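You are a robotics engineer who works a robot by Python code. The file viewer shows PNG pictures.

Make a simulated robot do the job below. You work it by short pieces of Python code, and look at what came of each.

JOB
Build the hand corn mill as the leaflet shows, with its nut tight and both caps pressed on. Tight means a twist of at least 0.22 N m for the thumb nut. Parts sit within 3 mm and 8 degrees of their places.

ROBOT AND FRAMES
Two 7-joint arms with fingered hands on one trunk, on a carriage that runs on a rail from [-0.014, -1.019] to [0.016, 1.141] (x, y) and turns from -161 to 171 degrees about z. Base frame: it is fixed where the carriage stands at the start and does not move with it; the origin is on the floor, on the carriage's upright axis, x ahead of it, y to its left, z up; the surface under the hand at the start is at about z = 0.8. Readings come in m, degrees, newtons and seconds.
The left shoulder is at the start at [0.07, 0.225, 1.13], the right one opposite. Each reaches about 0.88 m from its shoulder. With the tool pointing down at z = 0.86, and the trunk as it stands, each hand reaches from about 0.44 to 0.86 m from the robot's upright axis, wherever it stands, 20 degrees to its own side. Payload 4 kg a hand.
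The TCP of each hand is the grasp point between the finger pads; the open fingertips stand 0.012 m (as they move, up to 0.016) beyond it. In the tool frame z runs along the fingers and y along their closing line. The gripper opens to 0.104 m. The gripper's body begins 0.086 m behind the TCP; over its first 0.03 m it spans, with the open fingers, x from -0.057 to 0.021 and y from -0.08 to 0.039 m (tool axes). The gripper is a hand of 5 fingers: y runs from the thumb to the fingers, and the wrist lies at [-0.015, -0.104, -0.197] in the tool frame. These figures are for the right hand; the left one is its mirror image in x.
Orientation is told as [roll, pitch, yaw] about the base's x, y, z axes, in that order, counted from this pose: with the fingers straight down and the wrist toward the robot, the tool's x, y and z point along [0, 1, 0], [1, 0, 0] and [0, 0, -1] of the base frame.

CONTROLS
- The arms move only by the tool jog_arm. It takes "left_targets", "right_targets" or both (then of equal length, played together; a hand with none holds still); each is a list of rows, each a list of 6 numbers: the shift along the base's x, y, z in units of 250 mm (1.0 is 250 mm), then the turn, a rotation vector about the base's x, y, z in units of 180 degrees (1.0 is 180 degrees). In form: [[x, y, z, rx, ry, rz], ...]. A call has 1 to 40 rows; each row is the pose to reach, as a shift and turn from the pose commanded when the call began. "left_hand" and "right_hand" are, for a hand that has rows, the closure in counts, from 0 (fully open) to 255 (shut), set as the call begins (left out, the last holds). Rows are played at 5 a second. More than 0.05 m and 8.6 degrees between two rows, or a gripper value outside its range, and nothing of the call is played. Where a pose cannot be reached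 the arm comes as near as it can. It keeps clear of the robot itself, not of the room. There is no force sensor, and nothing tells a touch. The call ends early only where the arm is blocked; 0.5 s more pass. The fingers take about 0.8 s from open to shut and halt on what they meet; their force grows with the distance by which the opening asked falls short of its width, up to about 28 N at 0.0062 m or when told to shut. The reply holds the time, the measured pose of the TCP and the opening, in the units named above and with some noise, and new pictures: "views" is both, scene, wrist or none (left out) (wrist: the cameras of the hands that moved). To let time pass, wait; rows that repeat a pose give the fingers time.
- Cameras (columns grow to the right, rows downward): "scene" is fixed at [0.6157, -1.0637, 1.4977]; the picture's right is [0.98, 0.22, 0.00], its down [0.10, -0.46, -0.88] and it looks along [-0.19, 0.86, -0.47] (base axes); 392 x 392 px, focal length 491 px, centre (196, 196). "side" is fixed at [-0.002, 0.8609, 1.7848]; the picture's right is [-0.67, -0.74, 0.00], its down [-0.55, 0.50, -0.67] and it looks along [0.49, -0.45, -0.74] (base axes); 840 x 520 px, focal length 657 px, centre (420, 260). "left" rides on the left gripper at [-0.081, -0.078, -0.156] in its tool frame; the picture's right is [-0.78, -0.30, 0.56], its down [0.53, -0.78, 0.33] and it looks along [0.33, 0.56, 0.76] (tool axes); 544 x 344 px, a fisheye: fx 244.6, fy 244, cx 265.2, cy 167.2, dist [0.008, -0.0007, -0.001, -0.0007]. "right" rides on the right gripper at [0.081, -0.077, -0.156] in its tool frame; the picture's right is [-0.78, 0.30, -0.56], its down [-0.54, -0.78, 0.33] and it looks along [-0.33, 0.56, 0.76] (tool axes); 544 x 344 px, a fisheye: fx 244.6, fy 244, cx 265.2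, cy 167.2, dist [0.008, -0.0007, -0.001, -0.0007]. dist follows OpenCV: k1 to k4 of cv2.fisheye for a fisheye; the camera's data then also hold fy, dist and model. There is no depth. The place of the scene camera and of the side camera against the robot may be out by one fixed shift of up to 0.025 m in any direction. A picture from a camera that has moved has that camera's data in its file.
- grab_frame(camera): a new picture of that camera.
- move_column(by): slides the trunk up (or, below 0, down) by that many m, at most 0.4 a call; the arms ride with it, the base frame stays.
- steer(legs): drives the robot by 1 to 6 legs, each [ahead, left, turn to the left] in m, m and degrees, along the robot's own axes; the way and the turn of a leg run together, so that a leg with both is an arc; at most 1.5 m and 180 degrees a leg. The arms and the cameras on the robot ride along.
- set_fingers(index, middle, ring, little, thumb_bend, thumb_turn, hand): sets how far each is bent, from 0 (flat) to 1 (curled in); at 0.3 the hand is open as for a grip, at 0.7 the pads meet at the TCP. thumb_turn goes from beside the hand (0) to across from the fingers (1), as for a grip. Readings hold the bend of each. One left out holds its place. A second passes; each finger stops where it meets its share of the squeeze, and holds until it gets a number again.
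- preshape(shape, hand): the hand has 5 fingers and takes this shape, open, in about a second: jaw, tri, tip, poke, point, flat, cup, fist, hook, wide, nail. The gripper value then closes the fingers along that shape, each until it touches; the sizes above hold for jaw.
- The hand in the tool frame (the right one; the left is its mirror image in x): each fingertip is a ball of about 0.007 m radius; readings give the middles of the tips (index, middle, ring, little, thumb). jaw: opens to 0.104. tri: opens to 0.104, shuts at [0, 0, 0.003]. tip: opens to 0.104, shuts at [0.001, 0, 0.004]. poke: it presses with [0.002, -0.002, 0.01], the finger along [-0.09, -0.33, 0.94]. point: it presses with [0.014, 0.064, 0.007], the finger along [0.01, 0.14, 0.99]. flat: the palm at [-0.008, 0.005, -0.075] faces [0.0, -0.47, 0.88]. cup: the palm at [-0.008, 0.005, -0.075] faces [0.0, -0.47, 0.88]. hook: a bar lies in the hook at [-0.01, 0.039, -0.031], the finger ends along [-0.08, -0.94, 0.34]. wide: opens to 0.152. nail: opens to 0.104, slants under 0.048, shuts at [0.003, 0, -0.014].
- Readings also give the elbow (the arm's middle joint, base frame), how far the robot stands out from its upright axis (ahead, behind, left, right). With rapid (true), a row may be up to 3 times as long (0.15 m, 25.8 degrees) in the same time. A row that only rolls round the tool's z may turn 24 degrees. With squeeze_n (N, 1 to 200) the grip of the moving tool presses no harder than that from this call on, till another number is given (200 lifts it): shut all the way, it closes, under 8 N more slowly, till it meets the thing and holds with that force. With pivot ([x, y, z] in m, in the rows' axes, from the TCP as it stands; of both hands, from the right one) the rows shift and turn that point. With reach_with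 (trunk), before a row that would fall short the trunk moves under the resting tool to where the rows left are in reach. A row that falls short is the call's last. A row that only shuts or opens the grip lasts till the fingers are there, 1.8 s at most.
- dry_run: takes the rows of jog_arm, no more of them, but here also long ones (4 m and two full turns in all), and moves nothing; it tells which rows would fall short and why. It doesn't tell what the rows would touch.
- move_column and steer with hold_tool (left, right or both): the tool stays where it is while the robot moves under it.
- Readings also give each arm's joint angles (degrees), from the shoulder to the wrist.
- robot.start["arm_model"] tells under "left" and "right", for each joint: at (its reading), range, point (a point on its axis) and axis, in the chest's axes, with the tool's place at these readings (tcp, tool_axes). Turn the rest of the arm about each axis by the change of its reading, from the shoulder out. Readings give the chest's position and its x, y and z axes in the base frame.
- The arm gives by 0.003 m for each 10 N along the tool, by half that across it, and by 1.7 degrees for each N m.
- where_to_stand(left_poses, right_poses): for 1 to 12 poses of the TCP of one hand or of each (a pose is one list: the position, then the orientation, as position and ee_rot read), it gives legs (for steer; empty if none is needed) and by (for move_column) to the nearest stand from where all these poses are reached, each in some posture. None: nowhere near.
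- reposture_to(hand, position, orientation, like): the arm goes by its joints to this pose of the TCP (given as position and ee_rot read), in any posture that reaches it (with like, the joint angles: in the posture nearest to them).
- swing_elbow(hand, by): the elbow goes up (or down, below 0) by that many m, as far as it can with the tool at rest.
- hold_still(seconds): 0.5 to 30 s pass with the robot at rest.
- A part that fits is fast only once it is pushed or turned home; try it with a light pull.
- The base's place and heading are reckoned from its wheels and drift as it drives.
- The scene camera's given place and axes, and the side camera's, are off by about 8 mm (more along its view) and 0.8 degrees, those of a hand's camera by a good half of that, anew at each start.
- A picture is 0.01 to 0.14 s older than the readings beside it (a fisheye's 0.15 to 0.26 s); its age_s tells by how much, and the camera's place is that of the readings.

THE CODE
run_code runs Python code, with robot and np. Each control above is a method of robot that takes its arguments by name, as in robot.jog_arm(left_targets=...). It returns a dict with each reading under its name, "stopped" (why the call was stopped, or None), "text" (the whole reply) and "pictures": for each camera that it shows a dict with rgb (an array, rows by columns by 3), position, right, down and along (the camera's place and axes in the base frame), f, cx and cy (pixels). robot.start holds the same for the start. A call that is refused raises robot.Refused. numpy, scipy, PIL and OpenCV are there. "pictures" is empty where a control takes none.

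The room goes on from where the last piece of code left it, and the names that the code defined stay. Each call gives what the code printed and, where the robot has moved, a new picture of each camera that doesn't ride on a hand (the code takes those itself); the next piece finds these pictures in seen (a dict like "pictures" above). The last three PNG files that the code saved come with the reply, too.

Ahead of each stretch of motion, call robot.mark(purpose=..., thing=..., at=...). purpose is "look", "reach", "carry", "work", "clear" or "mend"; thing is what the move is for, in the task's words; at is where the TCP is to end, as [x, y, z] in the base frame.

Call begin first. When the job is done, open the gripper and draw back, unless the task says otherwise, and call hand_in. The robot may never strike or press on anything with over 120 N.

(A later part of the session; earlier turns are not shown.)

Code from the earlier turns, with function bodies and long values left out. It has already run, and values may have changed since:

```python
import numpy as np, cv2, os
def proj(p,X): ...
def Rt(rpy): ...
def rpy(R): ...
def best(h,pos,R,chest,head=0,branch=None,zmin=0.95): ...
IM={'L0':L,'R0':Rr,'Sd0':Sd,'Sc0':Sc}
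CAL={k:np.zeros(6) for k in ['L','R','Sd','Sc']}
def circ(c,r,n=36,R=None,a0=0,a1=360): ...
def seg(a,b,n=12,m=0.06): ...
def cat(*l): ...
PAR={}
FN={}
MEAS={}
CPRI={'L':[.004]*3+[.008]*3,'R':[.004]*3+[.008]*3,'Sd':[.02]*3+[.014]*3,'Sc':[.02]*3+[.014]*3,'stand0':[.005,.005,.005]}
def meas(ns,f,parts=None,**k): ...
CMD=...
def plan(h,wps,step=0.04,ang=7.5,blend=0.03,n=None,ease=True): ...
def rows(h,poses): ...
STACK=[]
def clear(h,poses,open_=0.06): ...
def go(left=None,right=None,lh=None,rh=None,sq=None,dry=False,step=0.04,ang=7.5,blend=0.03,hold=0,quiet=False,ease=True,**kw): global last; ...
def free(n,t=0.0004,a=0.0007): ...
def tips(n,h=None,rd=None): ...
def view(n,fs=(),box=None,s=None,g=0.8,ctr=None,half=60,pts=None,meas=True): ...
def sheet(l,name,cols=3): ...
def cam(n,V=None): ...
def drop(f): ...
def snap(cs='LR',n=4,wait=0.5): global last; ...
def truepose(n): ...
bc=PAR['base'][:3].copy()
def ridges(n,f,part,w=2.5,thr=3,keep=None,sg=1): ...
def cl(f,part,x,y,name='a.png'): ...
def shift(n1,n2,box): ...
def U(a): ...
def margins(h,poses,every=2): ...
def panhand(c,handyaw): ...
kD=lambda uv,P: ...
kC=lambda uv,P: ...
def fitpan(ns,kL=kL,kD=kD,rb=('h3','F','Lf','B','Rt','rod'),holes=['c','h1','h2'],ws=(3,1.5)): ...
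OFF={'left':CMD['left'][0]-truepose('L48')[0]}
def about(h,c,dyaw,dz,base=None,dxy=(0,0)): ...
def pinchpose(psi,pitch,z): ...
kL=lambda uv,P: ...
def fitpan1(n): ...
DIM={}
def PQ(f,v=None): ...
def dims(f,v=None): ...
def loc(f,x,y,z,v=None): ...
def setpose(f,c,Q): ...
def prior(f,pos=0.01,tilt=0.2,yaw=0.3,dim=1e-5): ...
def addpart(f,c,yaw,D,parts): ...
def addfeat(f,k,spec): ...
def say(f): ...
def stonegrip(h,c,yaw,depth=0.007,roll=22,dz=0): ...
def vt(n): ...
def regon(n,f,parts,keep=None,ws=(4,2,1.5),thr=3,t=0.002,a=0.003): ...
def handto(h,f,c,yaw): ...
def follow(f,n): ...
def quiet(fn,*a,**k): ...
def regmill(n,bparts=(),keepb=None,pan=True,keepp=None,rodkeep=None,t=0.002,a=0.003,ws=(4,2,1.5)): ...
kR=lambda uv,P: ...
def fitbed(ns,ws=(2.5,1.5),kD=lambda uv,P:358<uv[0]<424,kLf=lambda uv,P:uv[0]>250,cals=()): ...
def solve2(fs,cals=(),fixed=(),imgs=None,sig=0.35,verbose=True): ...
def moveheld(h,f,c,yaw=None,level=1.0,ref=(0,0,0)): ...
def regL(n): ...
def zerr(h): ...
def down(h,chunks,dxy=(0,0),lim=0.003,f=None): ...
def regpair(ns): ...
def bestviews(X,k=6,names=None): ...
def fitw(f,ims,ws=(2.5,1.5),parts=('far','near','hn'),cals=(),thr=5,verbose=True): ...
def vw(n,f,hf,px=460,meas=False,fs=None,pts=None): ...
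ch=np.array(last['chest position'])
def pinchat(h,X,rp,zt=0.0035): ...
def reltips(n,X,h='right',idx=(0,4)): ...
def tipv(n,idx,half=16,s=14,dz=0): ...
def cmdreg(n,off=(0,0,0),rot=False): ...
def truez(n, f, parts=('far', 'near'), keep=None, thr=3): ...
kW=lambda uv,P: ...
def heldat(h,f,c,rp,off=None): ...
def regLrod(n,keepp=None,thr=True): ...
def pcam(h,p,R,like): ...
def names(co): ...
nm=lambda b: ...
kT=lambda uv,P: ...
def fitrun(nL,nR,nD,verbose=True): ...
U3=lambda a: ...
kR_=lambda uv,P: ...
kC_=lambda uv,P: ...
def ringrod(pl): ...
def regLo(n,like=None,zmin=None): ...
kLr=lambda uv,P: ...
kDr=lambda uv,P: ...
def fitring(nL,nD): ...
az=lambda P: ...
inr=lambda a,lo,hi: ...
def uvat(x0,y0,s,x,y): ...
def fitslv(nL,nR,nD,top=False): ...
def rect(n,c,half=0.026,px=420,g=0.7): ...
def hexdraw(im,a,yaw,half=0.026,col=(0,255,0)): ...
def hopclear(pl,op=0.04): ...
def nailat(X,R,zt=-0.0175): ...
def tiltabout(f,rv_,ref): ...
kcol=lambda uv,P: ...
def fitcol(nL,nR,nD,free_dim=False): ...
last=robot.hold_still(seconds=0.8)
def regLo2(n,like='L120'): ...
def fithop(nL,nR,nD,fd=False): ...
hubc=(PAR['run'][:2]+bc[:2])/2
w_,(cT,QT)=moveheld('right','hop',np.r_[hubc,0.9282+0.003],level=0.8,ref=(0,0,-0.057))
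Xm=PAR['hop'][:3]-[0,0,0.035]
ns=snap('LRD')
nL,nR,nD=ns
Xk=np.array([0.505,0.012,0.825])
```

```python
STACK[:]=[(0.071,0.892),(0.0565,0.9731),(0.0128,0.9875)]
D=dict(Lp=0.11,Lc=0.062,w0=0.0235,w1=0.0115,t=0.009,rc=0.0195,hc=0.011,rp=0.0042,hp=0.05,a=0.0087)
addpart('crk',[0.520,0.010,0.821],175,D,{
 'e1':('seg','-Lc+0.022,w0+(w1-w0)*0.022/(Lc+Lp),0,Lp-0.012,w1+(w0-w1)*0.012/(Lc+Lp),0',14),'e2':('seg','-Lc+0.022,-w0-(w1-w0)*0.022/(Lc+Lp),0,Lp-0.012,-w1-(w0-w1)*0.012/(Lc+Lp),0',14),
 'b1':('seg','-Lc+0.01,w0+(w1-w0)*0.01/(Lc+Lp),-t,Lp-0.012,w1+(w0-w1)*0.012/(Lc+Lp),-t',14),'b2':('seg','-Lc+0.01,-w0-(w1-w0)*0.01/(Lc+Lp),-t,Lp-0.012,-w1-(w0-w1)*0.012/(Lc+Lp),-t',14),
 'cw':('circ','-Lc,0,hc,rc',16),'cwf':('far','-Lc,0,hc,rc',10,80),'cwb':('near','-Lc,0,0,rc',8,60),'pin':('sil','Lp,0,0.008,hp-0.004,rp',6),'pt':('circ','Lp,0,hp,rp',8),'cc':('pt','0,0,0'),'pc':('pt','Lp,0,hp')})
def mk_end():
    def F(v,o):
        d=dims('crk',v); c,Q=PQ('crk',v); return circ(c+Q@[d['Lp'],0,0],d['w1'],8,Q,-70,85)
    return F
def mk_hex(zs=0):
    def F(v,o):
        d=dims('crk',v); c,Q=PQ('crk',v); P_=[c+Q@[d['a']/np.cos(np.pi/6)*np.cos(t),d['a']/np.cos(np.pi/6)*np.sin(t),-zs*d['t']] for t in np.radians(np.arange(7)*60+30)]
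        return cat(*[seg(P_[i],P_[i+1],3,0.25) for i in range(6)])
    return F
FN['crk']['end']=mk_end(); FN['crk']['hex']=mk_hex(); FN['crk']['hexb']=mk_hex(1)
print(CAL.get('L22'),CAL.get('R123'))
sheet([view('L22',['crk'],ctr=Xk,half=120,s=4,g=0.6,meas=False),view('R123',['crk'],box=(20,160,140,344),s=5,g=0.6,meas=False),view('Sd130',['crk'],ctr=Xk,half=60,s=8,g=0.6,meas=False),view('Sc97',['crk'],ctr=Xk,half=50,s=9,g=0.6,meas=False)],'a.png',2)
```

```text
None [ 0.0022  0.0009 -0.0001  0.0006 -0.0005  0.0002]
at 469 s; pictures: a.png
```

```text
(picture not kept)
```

```python
addfeat('crk','cwc',('pt','-Lc,0,hc'))
for part,l in dict(cc=[(434,471),(1163,452),(433,1405),(1456,1417)],pc=[(835,653),(793,1490),(1106,1215)],cwc=[(260,345),(1175,160),(1666,1412)]).items():
    for x,y in l: cl('crk',part,x,y)
CAL['L22']=np.zeros(6); CPRI['L22']=[0.008]*3+[0.01]*3; free('R123',0.002,0.003)
prior('crk',[0.004,0.004,0.002],1e-4,0.05,0.003)
solve2(['crk'],['L22','R123']); say('crk')
for w in(2.5,2,1.5):
    meas(['L22'],'crk',['e2','b1','e1','hex','cw','cwb','pin','end'],w=w,thr=4,keep=lambda uv,P:uv[0]>255 or uv[1]<140); meas(['L22'],'crk',['hexb'],w=w,thr=6,keep=lambda uv,P:P[0]>PAR['crk'][0]+0.002)
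    MEAS.pop(('L22','crk','e2'),None) if False else None
    meas(['R123'],'crk',['e2','b1','hex','cwf'],w=w,thr=3); meas(['Sd95'],'crk',['e1','b2','hex','cwf','pin','end'],w=w,thr=4); meas(['Sc97'],'crk',['e2','b1','cwf','pin'],w=w,thr=4)
    for k_ in(('L22','crk','b1'),): MEAS.pop(k_,None)
    quiet(solve2,['crk'],['L22','R123'])
solve2(['crk'],['L22','R123']); say('crk')
sheet([view('L22',['crk'],ctr=Xk,half=110,s=4,g=0.6),view('R123',['crk'],box=(20,160,140,344),s=5,g=0.6),view('Sd95',['crk'],ctr=Xk,half=55,s=8,g=0.6),view('Sc97',['crk'],ctr=Xk,half=50,s=9,g=0.6)],'b.png',2)
d=dims('crk'); xs=np.linspace(-d['Lc']-d['w0'],d['Lp']+d['w1'],400); wv=np.where(xs<-d['Lc'],np.sqrt(np.clip(d['w0']**2-(xs+d['Lc'])**2,0,None)),np.where(xs>d['Lp'],np.sqrt(np.clip(d['w1']**2-(xs-d['Lp'])**2,0,None)),d['w0']+(d['w1']-d['w0'])*(xs+d['Lc'])/(d['Lc']+d['Lp'])))
V=[(2*wv*d['t']*(xs[1]-xs[0])).sum(),np.pi*d['rc']**2*d['hc'],np.pi*d['rp']**2*d['hp'],-2*np.sqrt(3)*d['a']**2*d['t']]; Xv=[(wv*xs).sum()/wv.sum(),-d['Lc'],d['Lp'],0]
print('volume cm3',np.round(np.array(V)*1e6,1),'cog x',np.dot(V,Xv)/sum(V))
```

```text
calL22 [ 0.3 -2.1  4.3 -7.6 -2.8  0.4] +- [1.4 1.7 2.5 8.7 9.3 7.4]
calR123 [ 1.5  0.9  1.3  0.8 -1.2 -0.1] +- [1.  1.2 1.6 2.8 2.8 2.9]
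crk [ 520.8   10.   820.9    0.     0.  3090.4] +- [0.5 0.7 0.6 0.1 0.1 6.9]
{('L22', 'crk'): (6, 0.18), ('R123', 'crk'): (4, 0.05), ('Sd130', 'crk'): (4, 0.08), ('Sc97', 'crk'): (6, 0.12)}
crk c [0.5208 0.01   0.8209] from rod mm [  46.6 -478.4] axis deg [ 0. -0.] yaw 177.1 {'Lp': np.float64(105.8), 'Lc': np.float64(59.6), 'w0': np.float64(23.5), 'w1': np.float64(11.5), 't': np.float64(9.0), 'rc': np.float64(19.5), 'hc': np.float64(11.7), 'rp': np.float64(4.2), 'hp': np.float64(51.4), 'a': np.float64(8.7)}
calL22 [-0.8 -2.   4.7 -3.8 -4.   1.1] +- [0.7 1.  0.9 4.9 3.9 2.7]
calR123 [ 1.7  1.7  0.6  1.1  0.1 -2.3] +- [0.8 0.8 0.9 2.7 2.6 2.3]
crk [ 520.6   10.8  820.9    0.    -0.  3092.5] +- [0.2 0.2 0.2 0.1 0.1 2.3]
{('L22', 'crk'): (88, 0.21), ('R123', 'crk'): (55, 0.13), ('Sd130', 'crk'): (4, 0.22), ('Sc97', 'crk'): (56, 0.15), ('Sd95', 'crk'): (68, 0.13)}
crk c [0.5206 0.0108 0.8209] from rod mm [  46.4 -477.6] axis deg [-0. -0.] yaw 177.2 {'Lp': np.float64(106.4), 'Lc': np.float64(59.7), 'w0': np.float64(23.9), 'w1': np.float64(11.8), 't': np.float64(9.4), 'rc': np.float64(19.3), 'hc': np.float64(12.4), 'rp': np.float64(5.2), 'hp': np.float64(51.6), 'a': np.float64(8.3)}
volume cm3 [66.2 14.5  4.3 -2.3] cog x 0.00013730890986185445
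at 469 s; pictures: b.png
```

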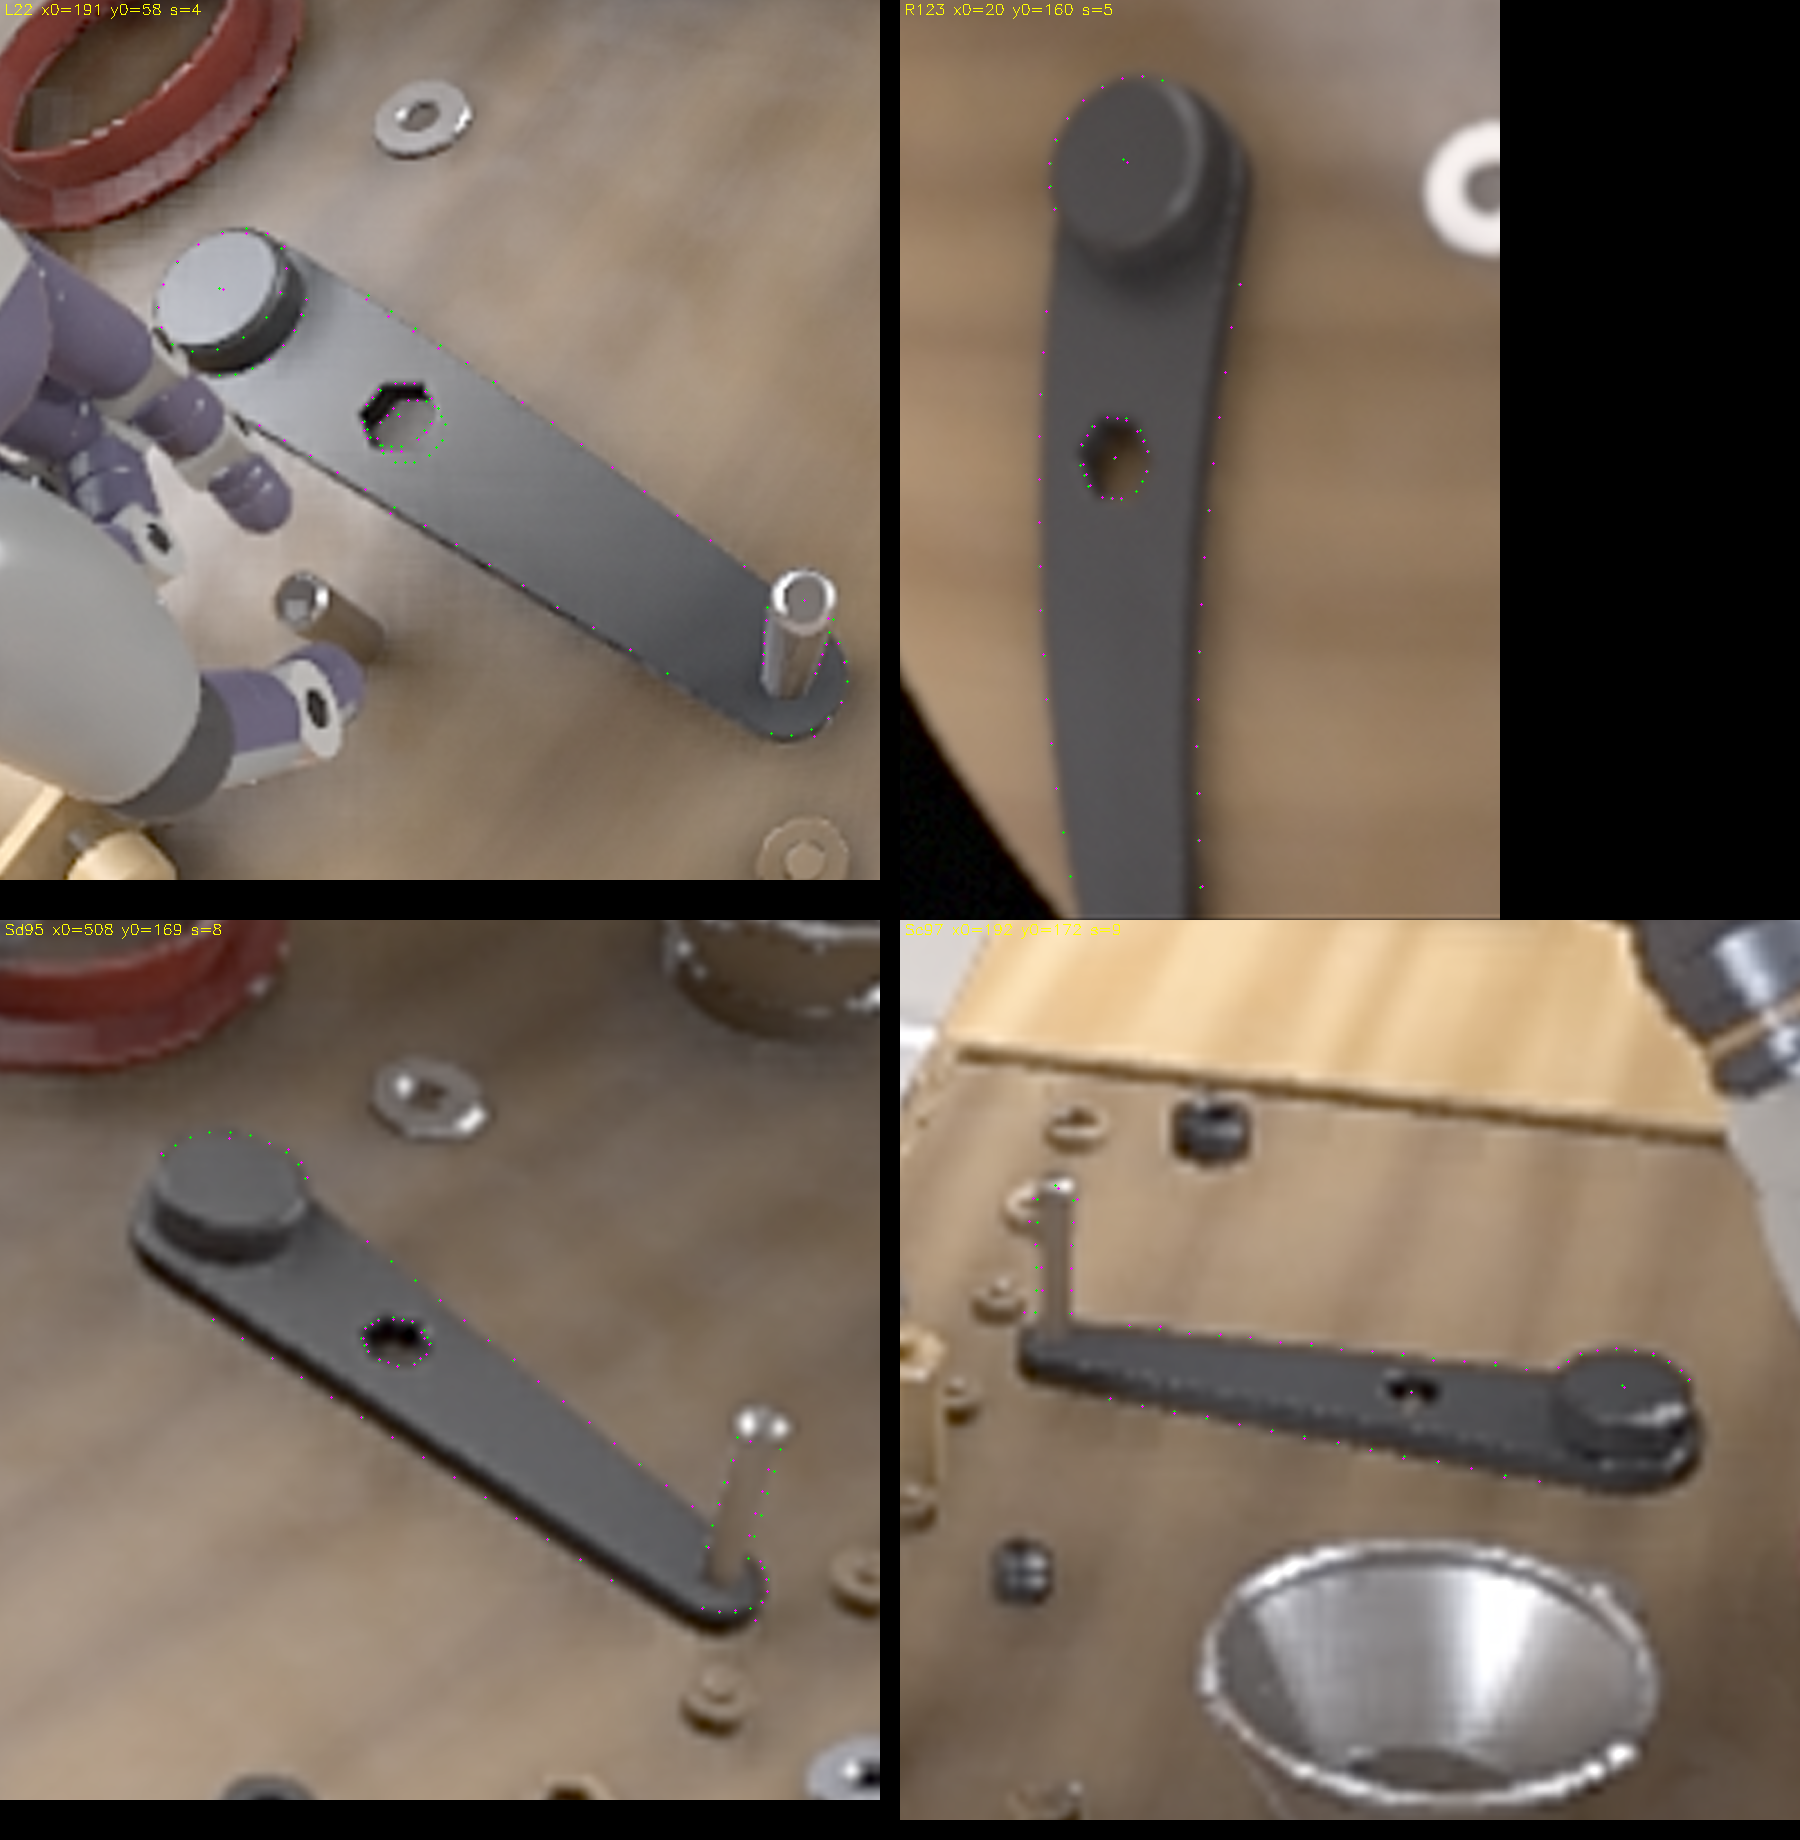

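```python
for yw_ in(-93,87): print('pick',yw_,[int(best('right',np.array([0.515,0.011,z_]),Rt([0,0,yw_]),ch,branch=-1)[0]) for z_ in(0.80,0.86,0.95)])
for yw_ in(-47,13,43,73,85): print('rod',yw_,[int(best('right',np.r_[bc[:2],z_],Rt([0,0,yw_]),ch,branch=-1)[0]) for z_ in(0.966,1.06)])
p0=CMD['right'][0].copy(); ya=rpy(CMD['right'][1])[2]
w0=[(p0+[0,0,0.022]+0.008*U3(ya-90),None),(p0+[0,0,0.04]+0.06*U3(ya-90),None),(p0+[0,0,0.04]+0.13*U3(ya-90),Rt([17,0,12]))]
kc=PAR['crk'][:3].copy(); ky=np.degrees(PAR['crk'][5]); Rk=Rt([0,0,ky+90-360]); print(rpy(Rk))
wr=[(np.array([0.53,0.18,0.97]),Rt([8,0,-45])),(np.r_[kc[:2],0.90]+[-0.004,0.02,0],Rt([0,0,-86])),(np.r_[kc[:2],0.84]+0.004*U3(ky),Rk)]
pl=plan('right',w0+wr,0.045,8.4,0.03); print(len(pl),margins('right',pl),clear('right',pl,0.07))
print(robot.dry_run(right_targets=rows('right',pl+[(np.r_[kc[:2],0.80],Rk)]))['text'][:300])
```

```text
pick -93 [23, 22, 19]
pick 87 [60, 57, 51]
rod -47 [-99, -99]
rod 13 [13, 13]
rod 43 [21, 21]
rod 73 [12, 10]
rod 85 [12, 14]
[  0.       0.     -92.8122]
18 [30, 37, 33, 30, 29, 25, 21, 20, 22, 22] {'table': (0.026, 17, 23), 'rod': (0.021, 0, 12), 'stack1': (0.002, 0, 16)}
every row is in reach
right fingertips at the last pose, as now bent (base frame): [[0.528, -0.053, 0.8], [0.502, -0.043, 0.794], [0.495, 0.023, 0.862], [0.484, 0.024, 0.867], [0.516, 0.066, 0.798]]
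at 471 s; pictures: scene, side
```

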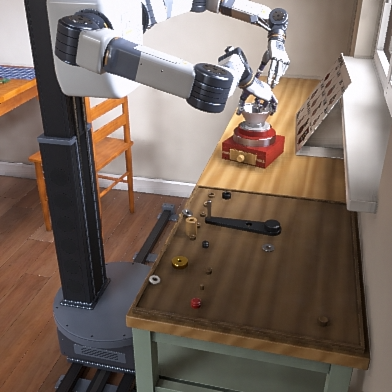

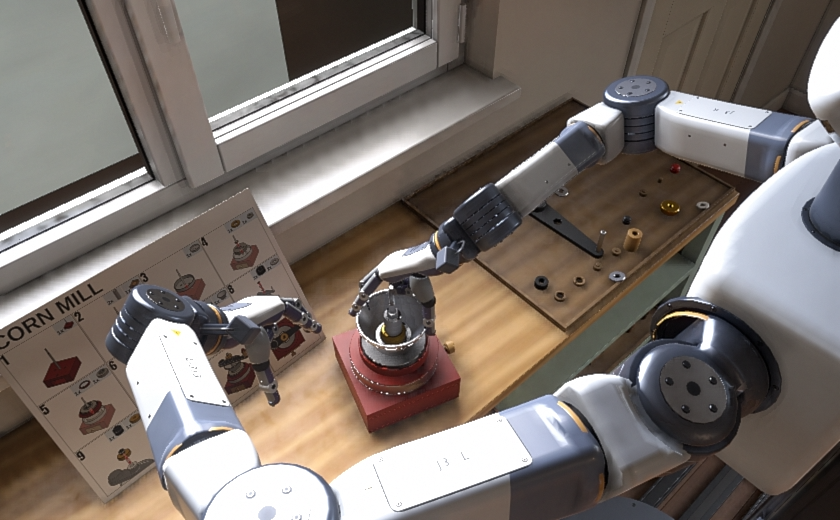

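```python
robot.mark(purpose='clear',thing='hopper',at=list(map(float,w0[-1][0])))
last=robot.set_fingers(index=0.18,middle=0.19,thumb_bend=0.15,hand='right'); print(last['right_fingertips'],last['right_opening'])
if last['right_opening']<0.121 or last['right_fingertips'][1][1]<0.068 or last['right_fingertips'][4][1]>-0.066:
    last=robot.hold_still(seconds=0.5); print(last['right_fingertips'],last['right_opening'])
go(right=w0,step=0.03,blend=0.015)
OFF['right']=np.array([-0.001,-0.0015,0])
robot.mark(purpose='reach',thing='crank',at=[float(kc[0]),float(kc[1]),0.8])
last=robot.preshape(shape='nail',hand='right')
wr[-1]=(np.r_[kc[:2],0.832]+0.004*U3(ky)+OFF['right'],Rk)
go(right=wr,step=0.045,ang=8.4,blend=0.04,rh=135)
ns=snap('LRDC'); nL,nR,nD,nC=ns; print(last['right_fingertips'],last['right_opening'])
cmdreg(nR,OFF['right']); regLo2(nL); T=tips(nR)
sheet([view(nR,['crk'],s=2,pts=T,g=0.7,meas=False),view(nC,['crk'],ctr=kc,half=50,s=7,pts=T,meas=False),view(nL,['hop'],ctr=np.r_[bc[:2],0.95],half=60,s=6,meas=False),view(nD,['hop'],ctr=np.r_[bc[:2],0.95],half=55,s=6,meas=False)],'a.png',2)
```

```text
[[0.0079, 0.0754, -0.0058], [-0.0111, 0.0775, 0.0005], [-0.025, -0.0087, -0.0625], [-0.0361, -0.0096, -0.0669], [0.0011, -0.0732, -0.0044]] 0.1343
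t 473.7 right pos [0.5206, 0.3697, 1.0034] err mm [-0.7  0.5  0.6] rot [17.4, 0.0, 12.1] open 0.1331 q [80.5, 20.4, -89.8, 106.9, -133.7, 66.7, -92.2]
t 478.0 right pos [0.514, 0.0112, 0.8328] err mm [-1.6  1.7  0.8] rot [0.3, -0.2, -92.5] open 0.0494 q [77.6, 36.4, -109.5, 93.5, -118.3, 98.3, -22.9]
L132 tcp from cam [0.477  0.6559 1.0203] [-22.19  -0.47 -60.04] minus cmd mm [ 0.6 -1.6  0.3]
R132 tcp from cam [0.5146 0.0098 0.8325] [  0.39  -0.23 -92.52] minus cmd mm [-1.   0.3  0.5]
[[0.0015, 0.0326, -0.0133], [-0.0087, -0.0038, -0.0477], [-0.0254, -0.0071, -0.0545], [-0.0356, -0.0083, -0.0623], [0.0002, -0.0313, -0.0139]] 0.0494
left picture moved (array([-0.14, -0.2 ]), 0.975) (array([-0.  , -0.13]), 0.978)
at 479 s; pictures: scene, side, a.png
```

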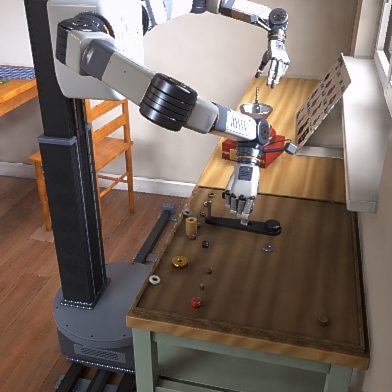

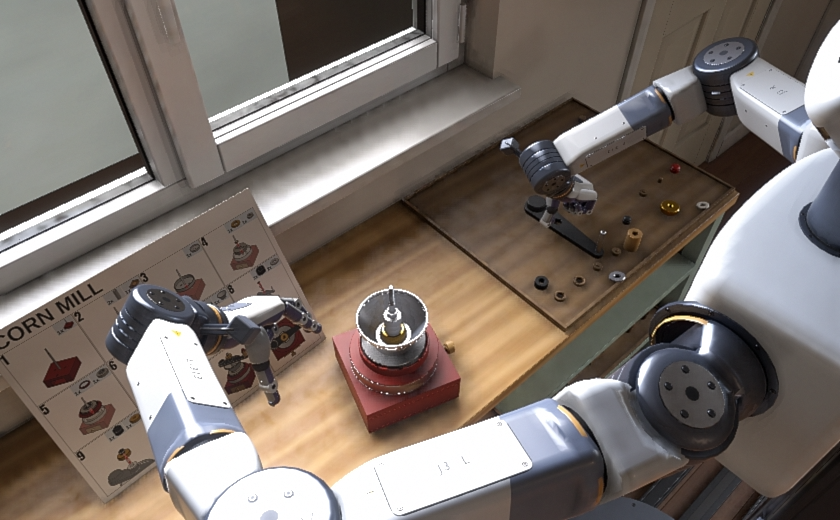

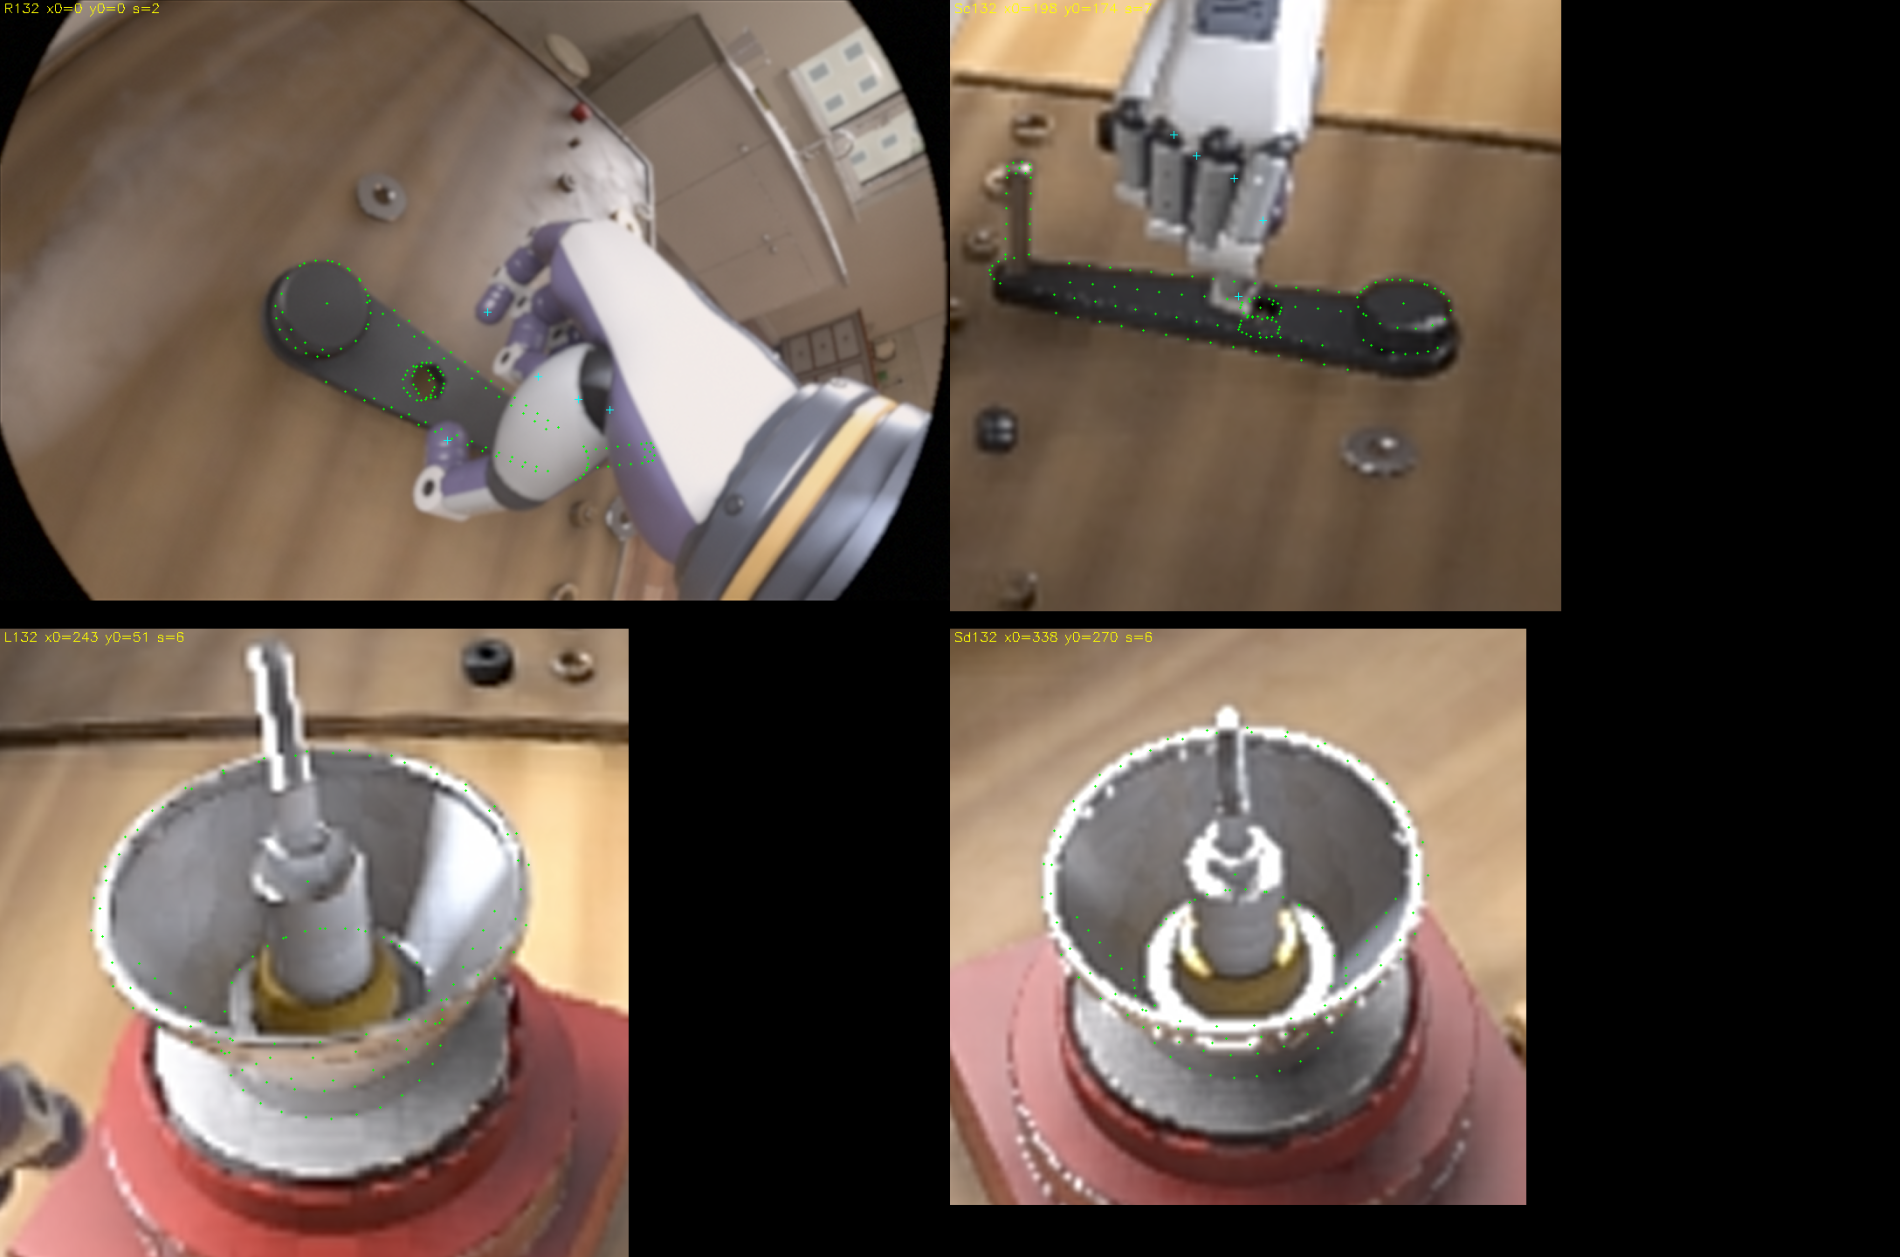

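```python
import inspect
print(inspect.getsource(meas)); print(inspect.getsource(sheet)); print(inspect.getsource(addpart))
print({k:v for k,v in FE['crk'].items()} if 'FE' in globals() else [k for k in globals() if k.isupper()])
a=view('R132',['crk'],s=2)
sheet([a],'a.png',1)
```

```text
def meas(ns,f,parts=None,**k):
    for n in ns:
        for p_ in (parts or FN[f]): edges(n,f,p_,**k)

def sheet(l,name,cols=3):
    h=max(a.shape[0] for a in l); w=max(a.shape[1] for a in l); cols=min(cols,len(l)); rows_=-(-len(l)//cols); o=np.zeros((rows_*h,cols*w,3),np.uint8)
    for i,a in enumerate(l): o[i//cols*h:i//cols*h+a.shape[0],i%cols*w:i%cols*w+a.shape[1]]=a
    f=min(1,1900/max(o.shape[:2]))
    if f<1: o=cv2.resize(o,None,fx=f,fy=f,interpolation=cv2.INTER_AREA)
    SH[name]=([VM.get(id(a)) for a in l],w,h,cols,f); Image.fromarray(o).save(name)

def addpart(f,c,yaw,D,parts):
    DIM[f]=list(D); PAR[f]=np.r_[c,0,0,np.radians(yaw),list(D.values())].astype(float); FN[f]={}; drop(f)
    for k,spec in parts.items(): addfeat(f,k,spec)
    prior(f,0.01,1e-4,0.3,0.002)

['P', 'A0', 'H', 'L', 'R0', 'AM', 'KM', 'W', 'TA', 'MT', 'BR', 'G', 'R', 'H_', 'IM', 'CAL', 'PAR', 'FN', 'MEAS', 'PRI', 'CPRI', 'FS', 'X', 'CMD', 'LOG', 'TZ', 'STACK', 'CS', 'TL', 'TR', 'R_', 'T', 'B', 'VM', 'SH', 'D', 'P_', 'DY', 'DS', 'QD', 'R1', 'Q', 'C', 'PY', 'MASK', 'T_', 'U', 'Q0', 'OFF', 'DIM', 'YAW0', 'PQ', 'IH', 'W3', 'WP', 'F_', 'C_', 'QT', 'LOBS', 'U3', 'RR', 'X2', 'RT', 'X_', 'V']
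at 479 s; pictures: a.png
```

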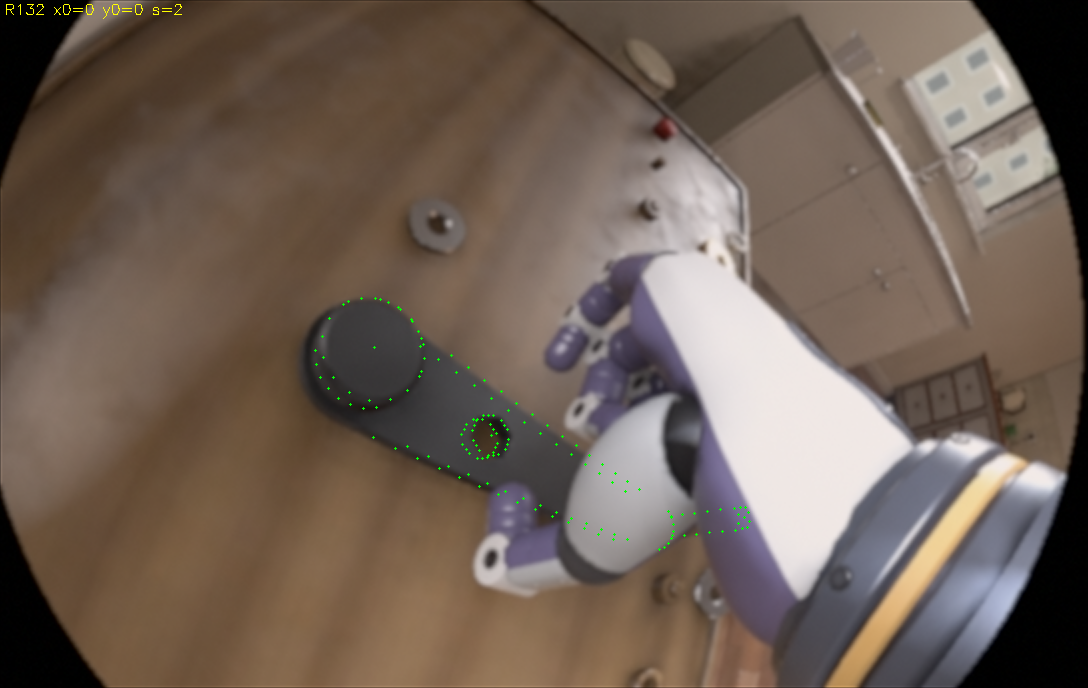

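```python
print(list(FN['crk']), DIM['crk'])
a=view('R132',['crk'],box=(140,130,330,290),s=6,g=0.6)
b=view('R132',[],box=(140,130,330,290),s=6,g=0.6)
sheet([a,b],'a.png',2)
```

```text
['e1', 'e2', 'b1', 'b2', 'cw', 'cwf', 'cwb', 'pin', 'pt', 'cc', 'pc', 'end', 'hex', 'hexb', 'cwc'] ['Lp', 'Lc', 'w0', 'w1', 't', 'rc', 'hc', 'rp', 'hp', 'a']
at 479 s; pictures: a.png
```

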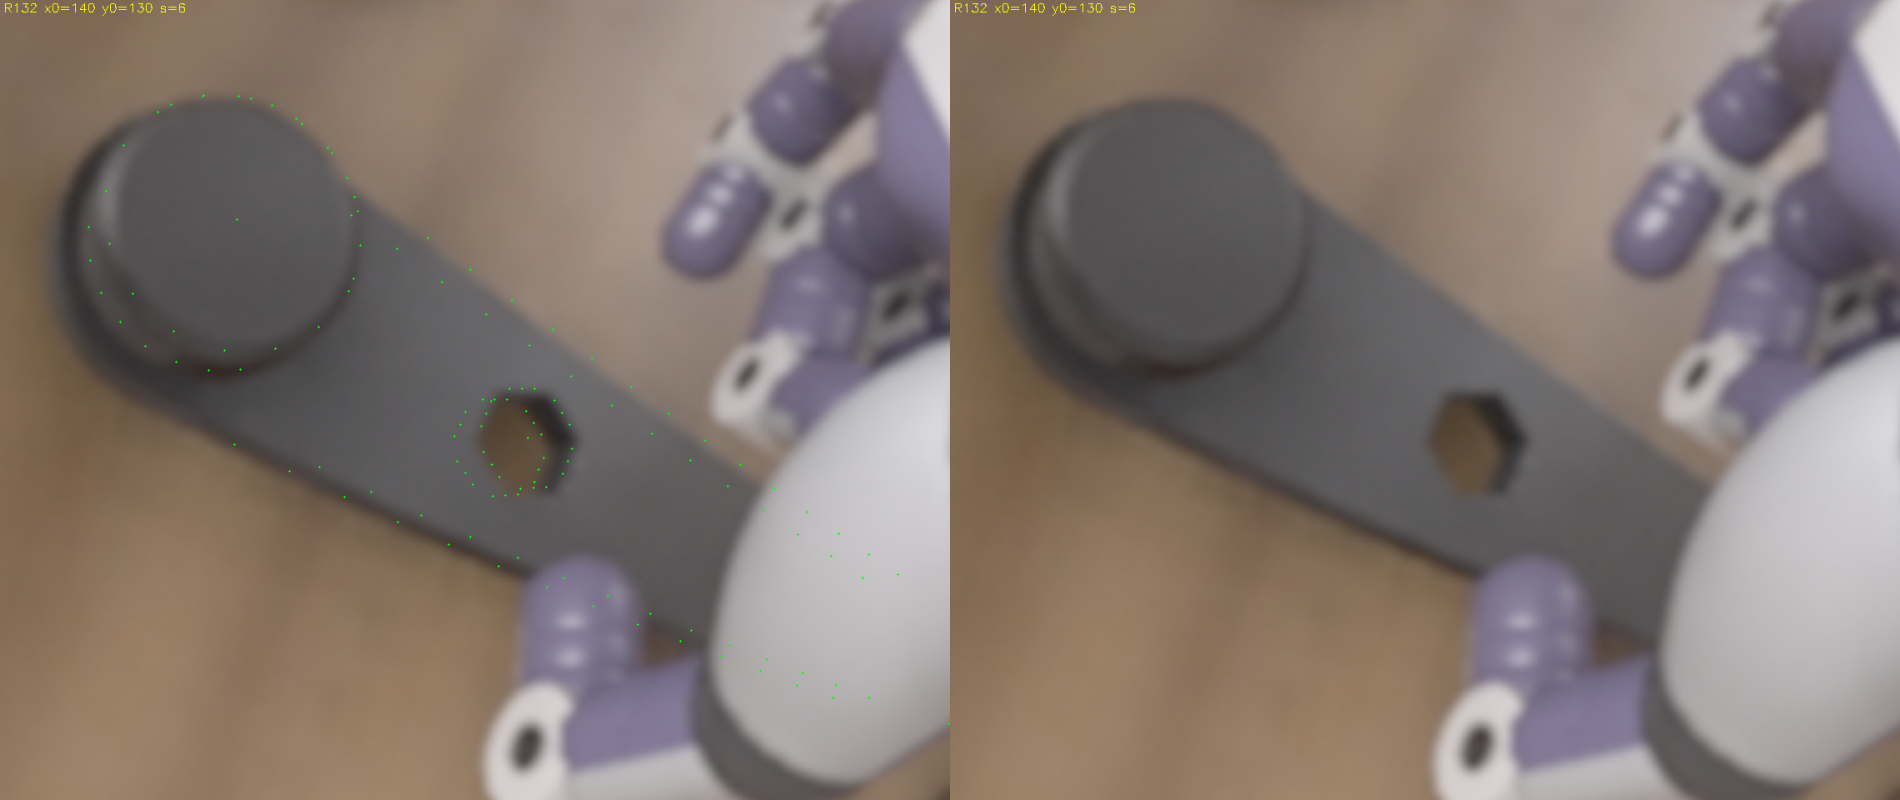

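```python
kp=lambda uv,P: uv[0]<232 and not(uv[1]>218 and uv[0]>222)
cp=np.array(cam('R132')['position'])
for prt in ['e1','e2','b1','b2']:
    P_,_=FN['crk'][prt](PAR['crk'],cp); print(prt,np.round(proj(cam('R132'),P_)[::4]).tolist())
```

```text
e1 [[225.0, 177.0], [258.0, 201.0], [288.0, 222.0], [313.0, 240.0]]
e2 [[203.0, 223.0], [243.0, 241.0], [278.0, 256.0], [307.0, 267.0]]
b1 [[210.0, 173.0], [245.0, 199.0], [278.0, 222.0], [306.0, 241.0]]
b2 [[186.0, 218.0], [229.0, 238.0], [267.0, 254.0], [299.0, 267.0]]
at 479 s; pictures: none, as the robot has not moved
```

```python
kp=lambda uv,P: uv[0]<285 and not(uv[1]>235 and uv[0]>238) and uv[1]<242
regon('R132','crk',['e1','b2','hex','cw'],keep=kp,ws=(3,2,1.5),thr=1.5)
a=view('R132',['crk'],box=(140,130,330,290),s=6,g=0.6)
sheet([a],'a.png',1)
kc_,Qk=PQ('crk')
p_,R_=truepose('R132')
T_=p_+np.array(IM['R132']['read']['right_fingertips'])@R_.T
print('tips in crank frame mm',np.round((T_-kc_)@Qk*1000,1))
print('tcp in crank frame',np.round((p_-kc_)@Qk*1000,1))
print(np.round(np.array(IM['R132']['read']['right_fingertips'])*1000,1))
```

```text
reg R132 [ 1.7  0.  -1.8 -0.9  0.3  0.8] cmd-true [-0.7 -0.1  1.2] [  0.37  -0.28 -92.47]
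tips in crank frame mm [[  2.6  33.9  23.3]
 [ 13.3  -2.6  57.5]
 [ 30.   -5.8  64.1]
 [ 40.3  -7.   71.9]
 [  4.3 -30.   23.6]]
tcp in crank frame [4.2 1.4 9.8]
[[  1.5  32.6 -13.3]
 [ -8.7  -3.8 -47.7]
 [-25.4  -7.1 -54.5]
 [-35.6  -8.3 -62.3]
 [  0.2 -31.3 -13.9]]
at 479 s; pictures: a.png
```

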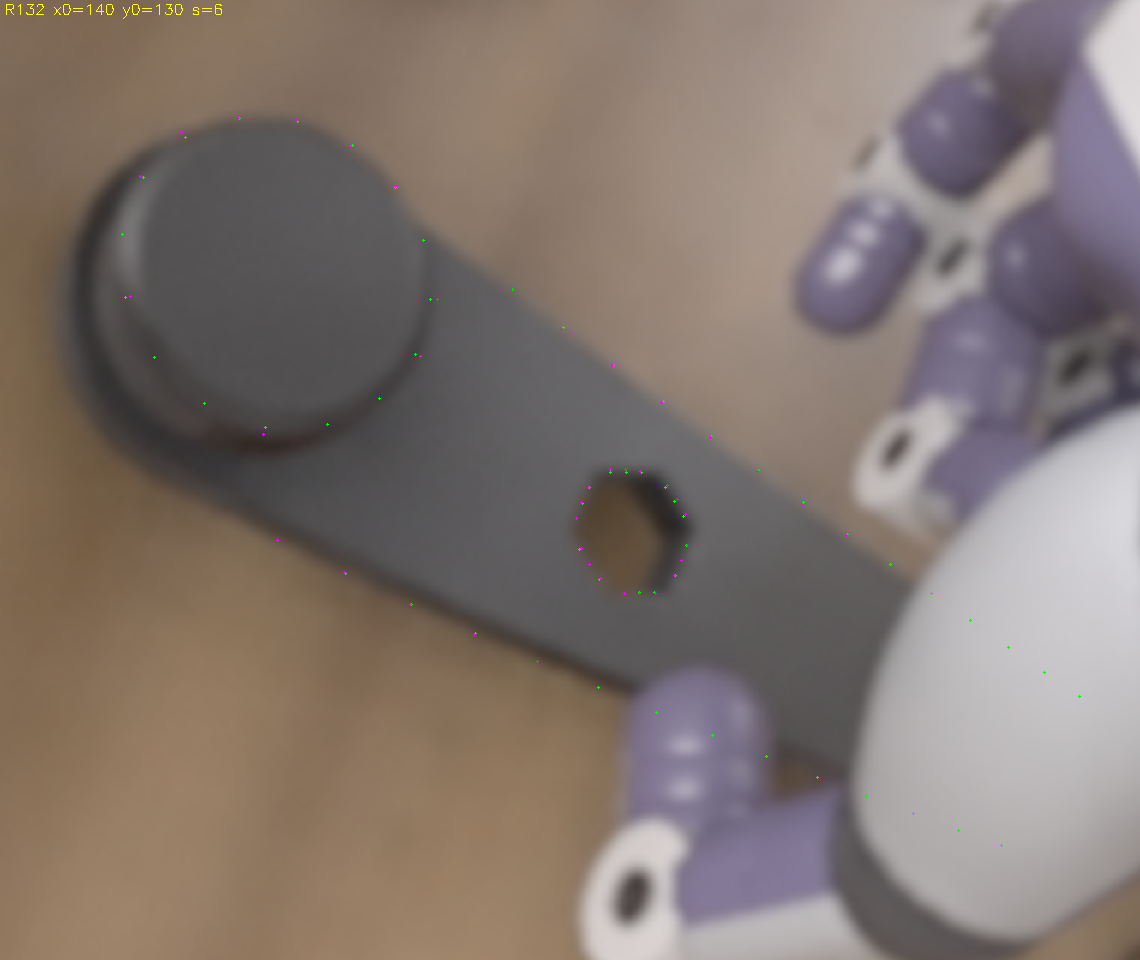

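```python
OFF['right']=np.array([-0.0007,-0.0003,0.0])
p0=CMD['right'][0]
tg=np.array([p0[0]-0.0003,p0[1]+0.0016,0.8015])
robot.mark(purpose='reach',thing='crank',at=[float(x) for x in tg])
go(right=[(tg+[0,0,0.018],None),(tg,None)],step=0.008,blend=0.005)
print(zerr('right'))
ns=snap('RC')
nR=ns[0]; cmdreg(nR,OFF['right'])
a=view(nR,['crk'],box=(120,90,340,290),s=5,g=0.6)
sheet([a],'a.png',1)
```

```text
t 480.9 right pos [0.5156, 0.0138, 0.8034] err mm [0.3 2.7 1.9] rot [0.3, -0.2, -92.4] open 0.0493 q [74.6, 34.4, -110.3, 89.9, -120.0, 95.6, -22.5]
0.0019000000000000128
R133 tcp from cam [0.514  0.0126 0.8037] [  0.32  -0.24 -92.43] minus cmd mm [-1.3  1.5  2.2]
at 482 s; pictures: scene, side, a.png
```

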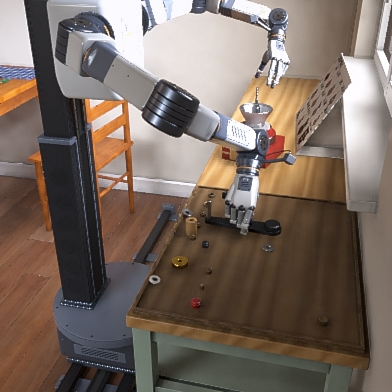

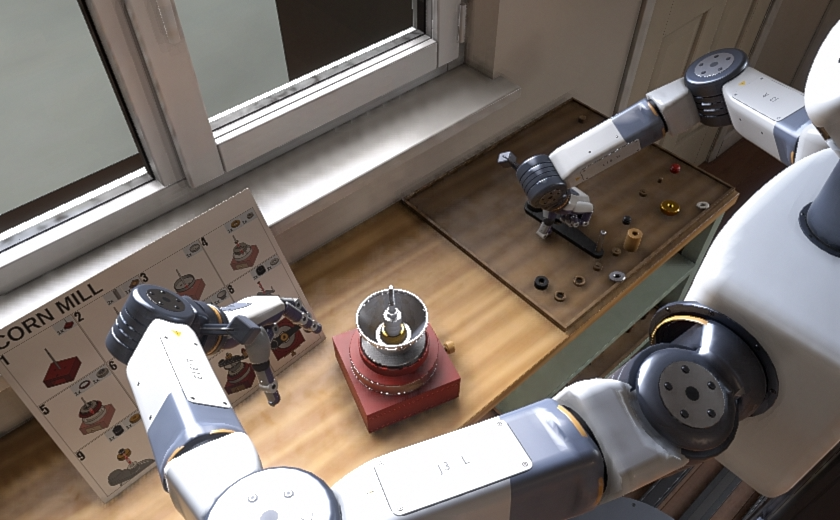

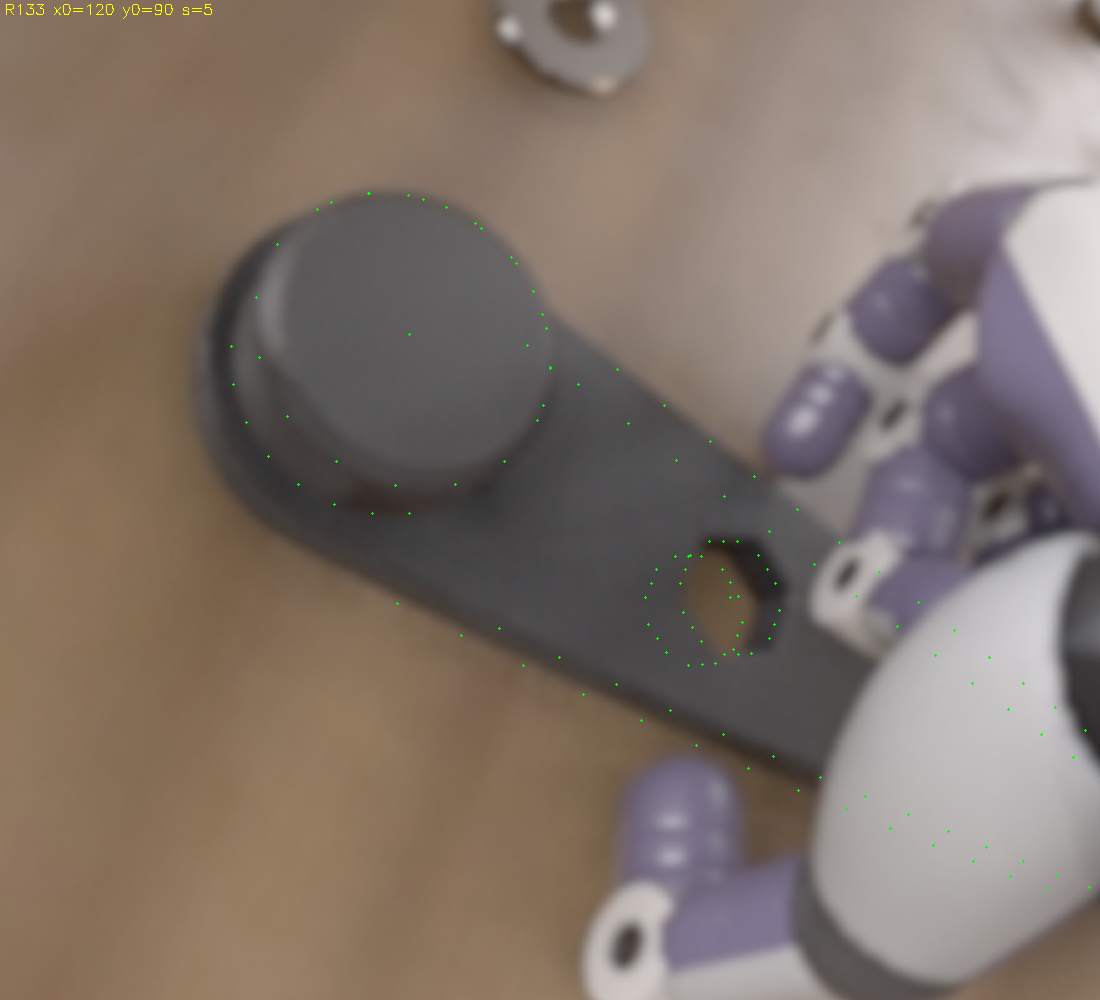

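```python
kp=lambda uv,P: uv[0]<280 and not(uv[1]>236 and uv[0]>238)
regon(nR,'crk',['e1','b2','hex','cw'],keep=kp,ws=(3,2,1.5),thr=1.5)
p_,R_=truepose(nR)
T_=p_+np.array(IM[nR]['read']['right_fingertips'])@R_.T
print('tips in crank frame mm',np.round((T_-kc_)@Qk*1000,1))
print('tcp in crank frame',np.round((p_-kc_)@Qk*1000,1))
print(last['right_position'],last['right_fingertips'])
print(shift('R132',nR,(300,200,340,280)))
```

```text
reg R133 [ 2.  -1.1 -2.9  1.1 -2.7 -1.6] cmd-true [-1.1 -0.7  1. ] [  0.47  -0.18 -92.52]
tips in crank frame mm [[  2.7  31.7  -7.1]
 [ 13.4  -4.7  27.1]
 [ 30.2  -8.   33.8]
 [ 40.4  -9.1  41.5]
 [  3.6 -32.   -5.8]]
tcp in crank frame [  4.3  -0.8 -20.5]
[0.5154, 0.0138, 0.8033] [[0.0015, 0.0326, -0.0133], [-0.0087, -0.0038, -0.0477], [-0.0254, -0.0071, -0.0545], [-0.0356, -0.0083, -0.0623], [0.001, -0.0311, -0.0148]]
(array([0.02, 0.15]), 0.998)
at 482 s; pictures: none, as the robot has not moved
```

```python
go(right=[(CMD['right'][0],None)],rh=255,sq=25,hold=1)
print(last['right_opening'] if 'right_opening' in last else [k for k in last if 'right' in k])
print(np.round(np.array(last['right_fingertips'])*1000,1))
ns=snap('R'); nR=ns[0]; cmdreg(nR,(-0.0011,-0.0007,0.001))
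a=view(nR,['crk'],box=(120,90,340,290),s=4,g=0.6)
sheet([a],'a.png',1)
```

```text
t 484.7 right pos [0.5154, 0.0135, 0.8031] err mm [0.1 2.4 1.6] rot [0.3, -0.1, -92.4] open 0.0369 q [74.6, 34.4, -110.3, 89.9, -120.0, 95.6, -22.5]
0.0369
[[  1.8  25.7 -13.8]
 [ -8.7  -3.8 -47.7]
 [-25.4  -7.1 -54.5]
 [-35.6  -8.3 -62.3]
 [  0.6 -26.4 -15.4]]
R134 tcp from cam [0.5142 0.0128 0.8036] [  0.34  -0.23 -92.38] minus cmd mm [-1.   1.7  2.1]
at 486 s; pictures: scene, side, a.png
```

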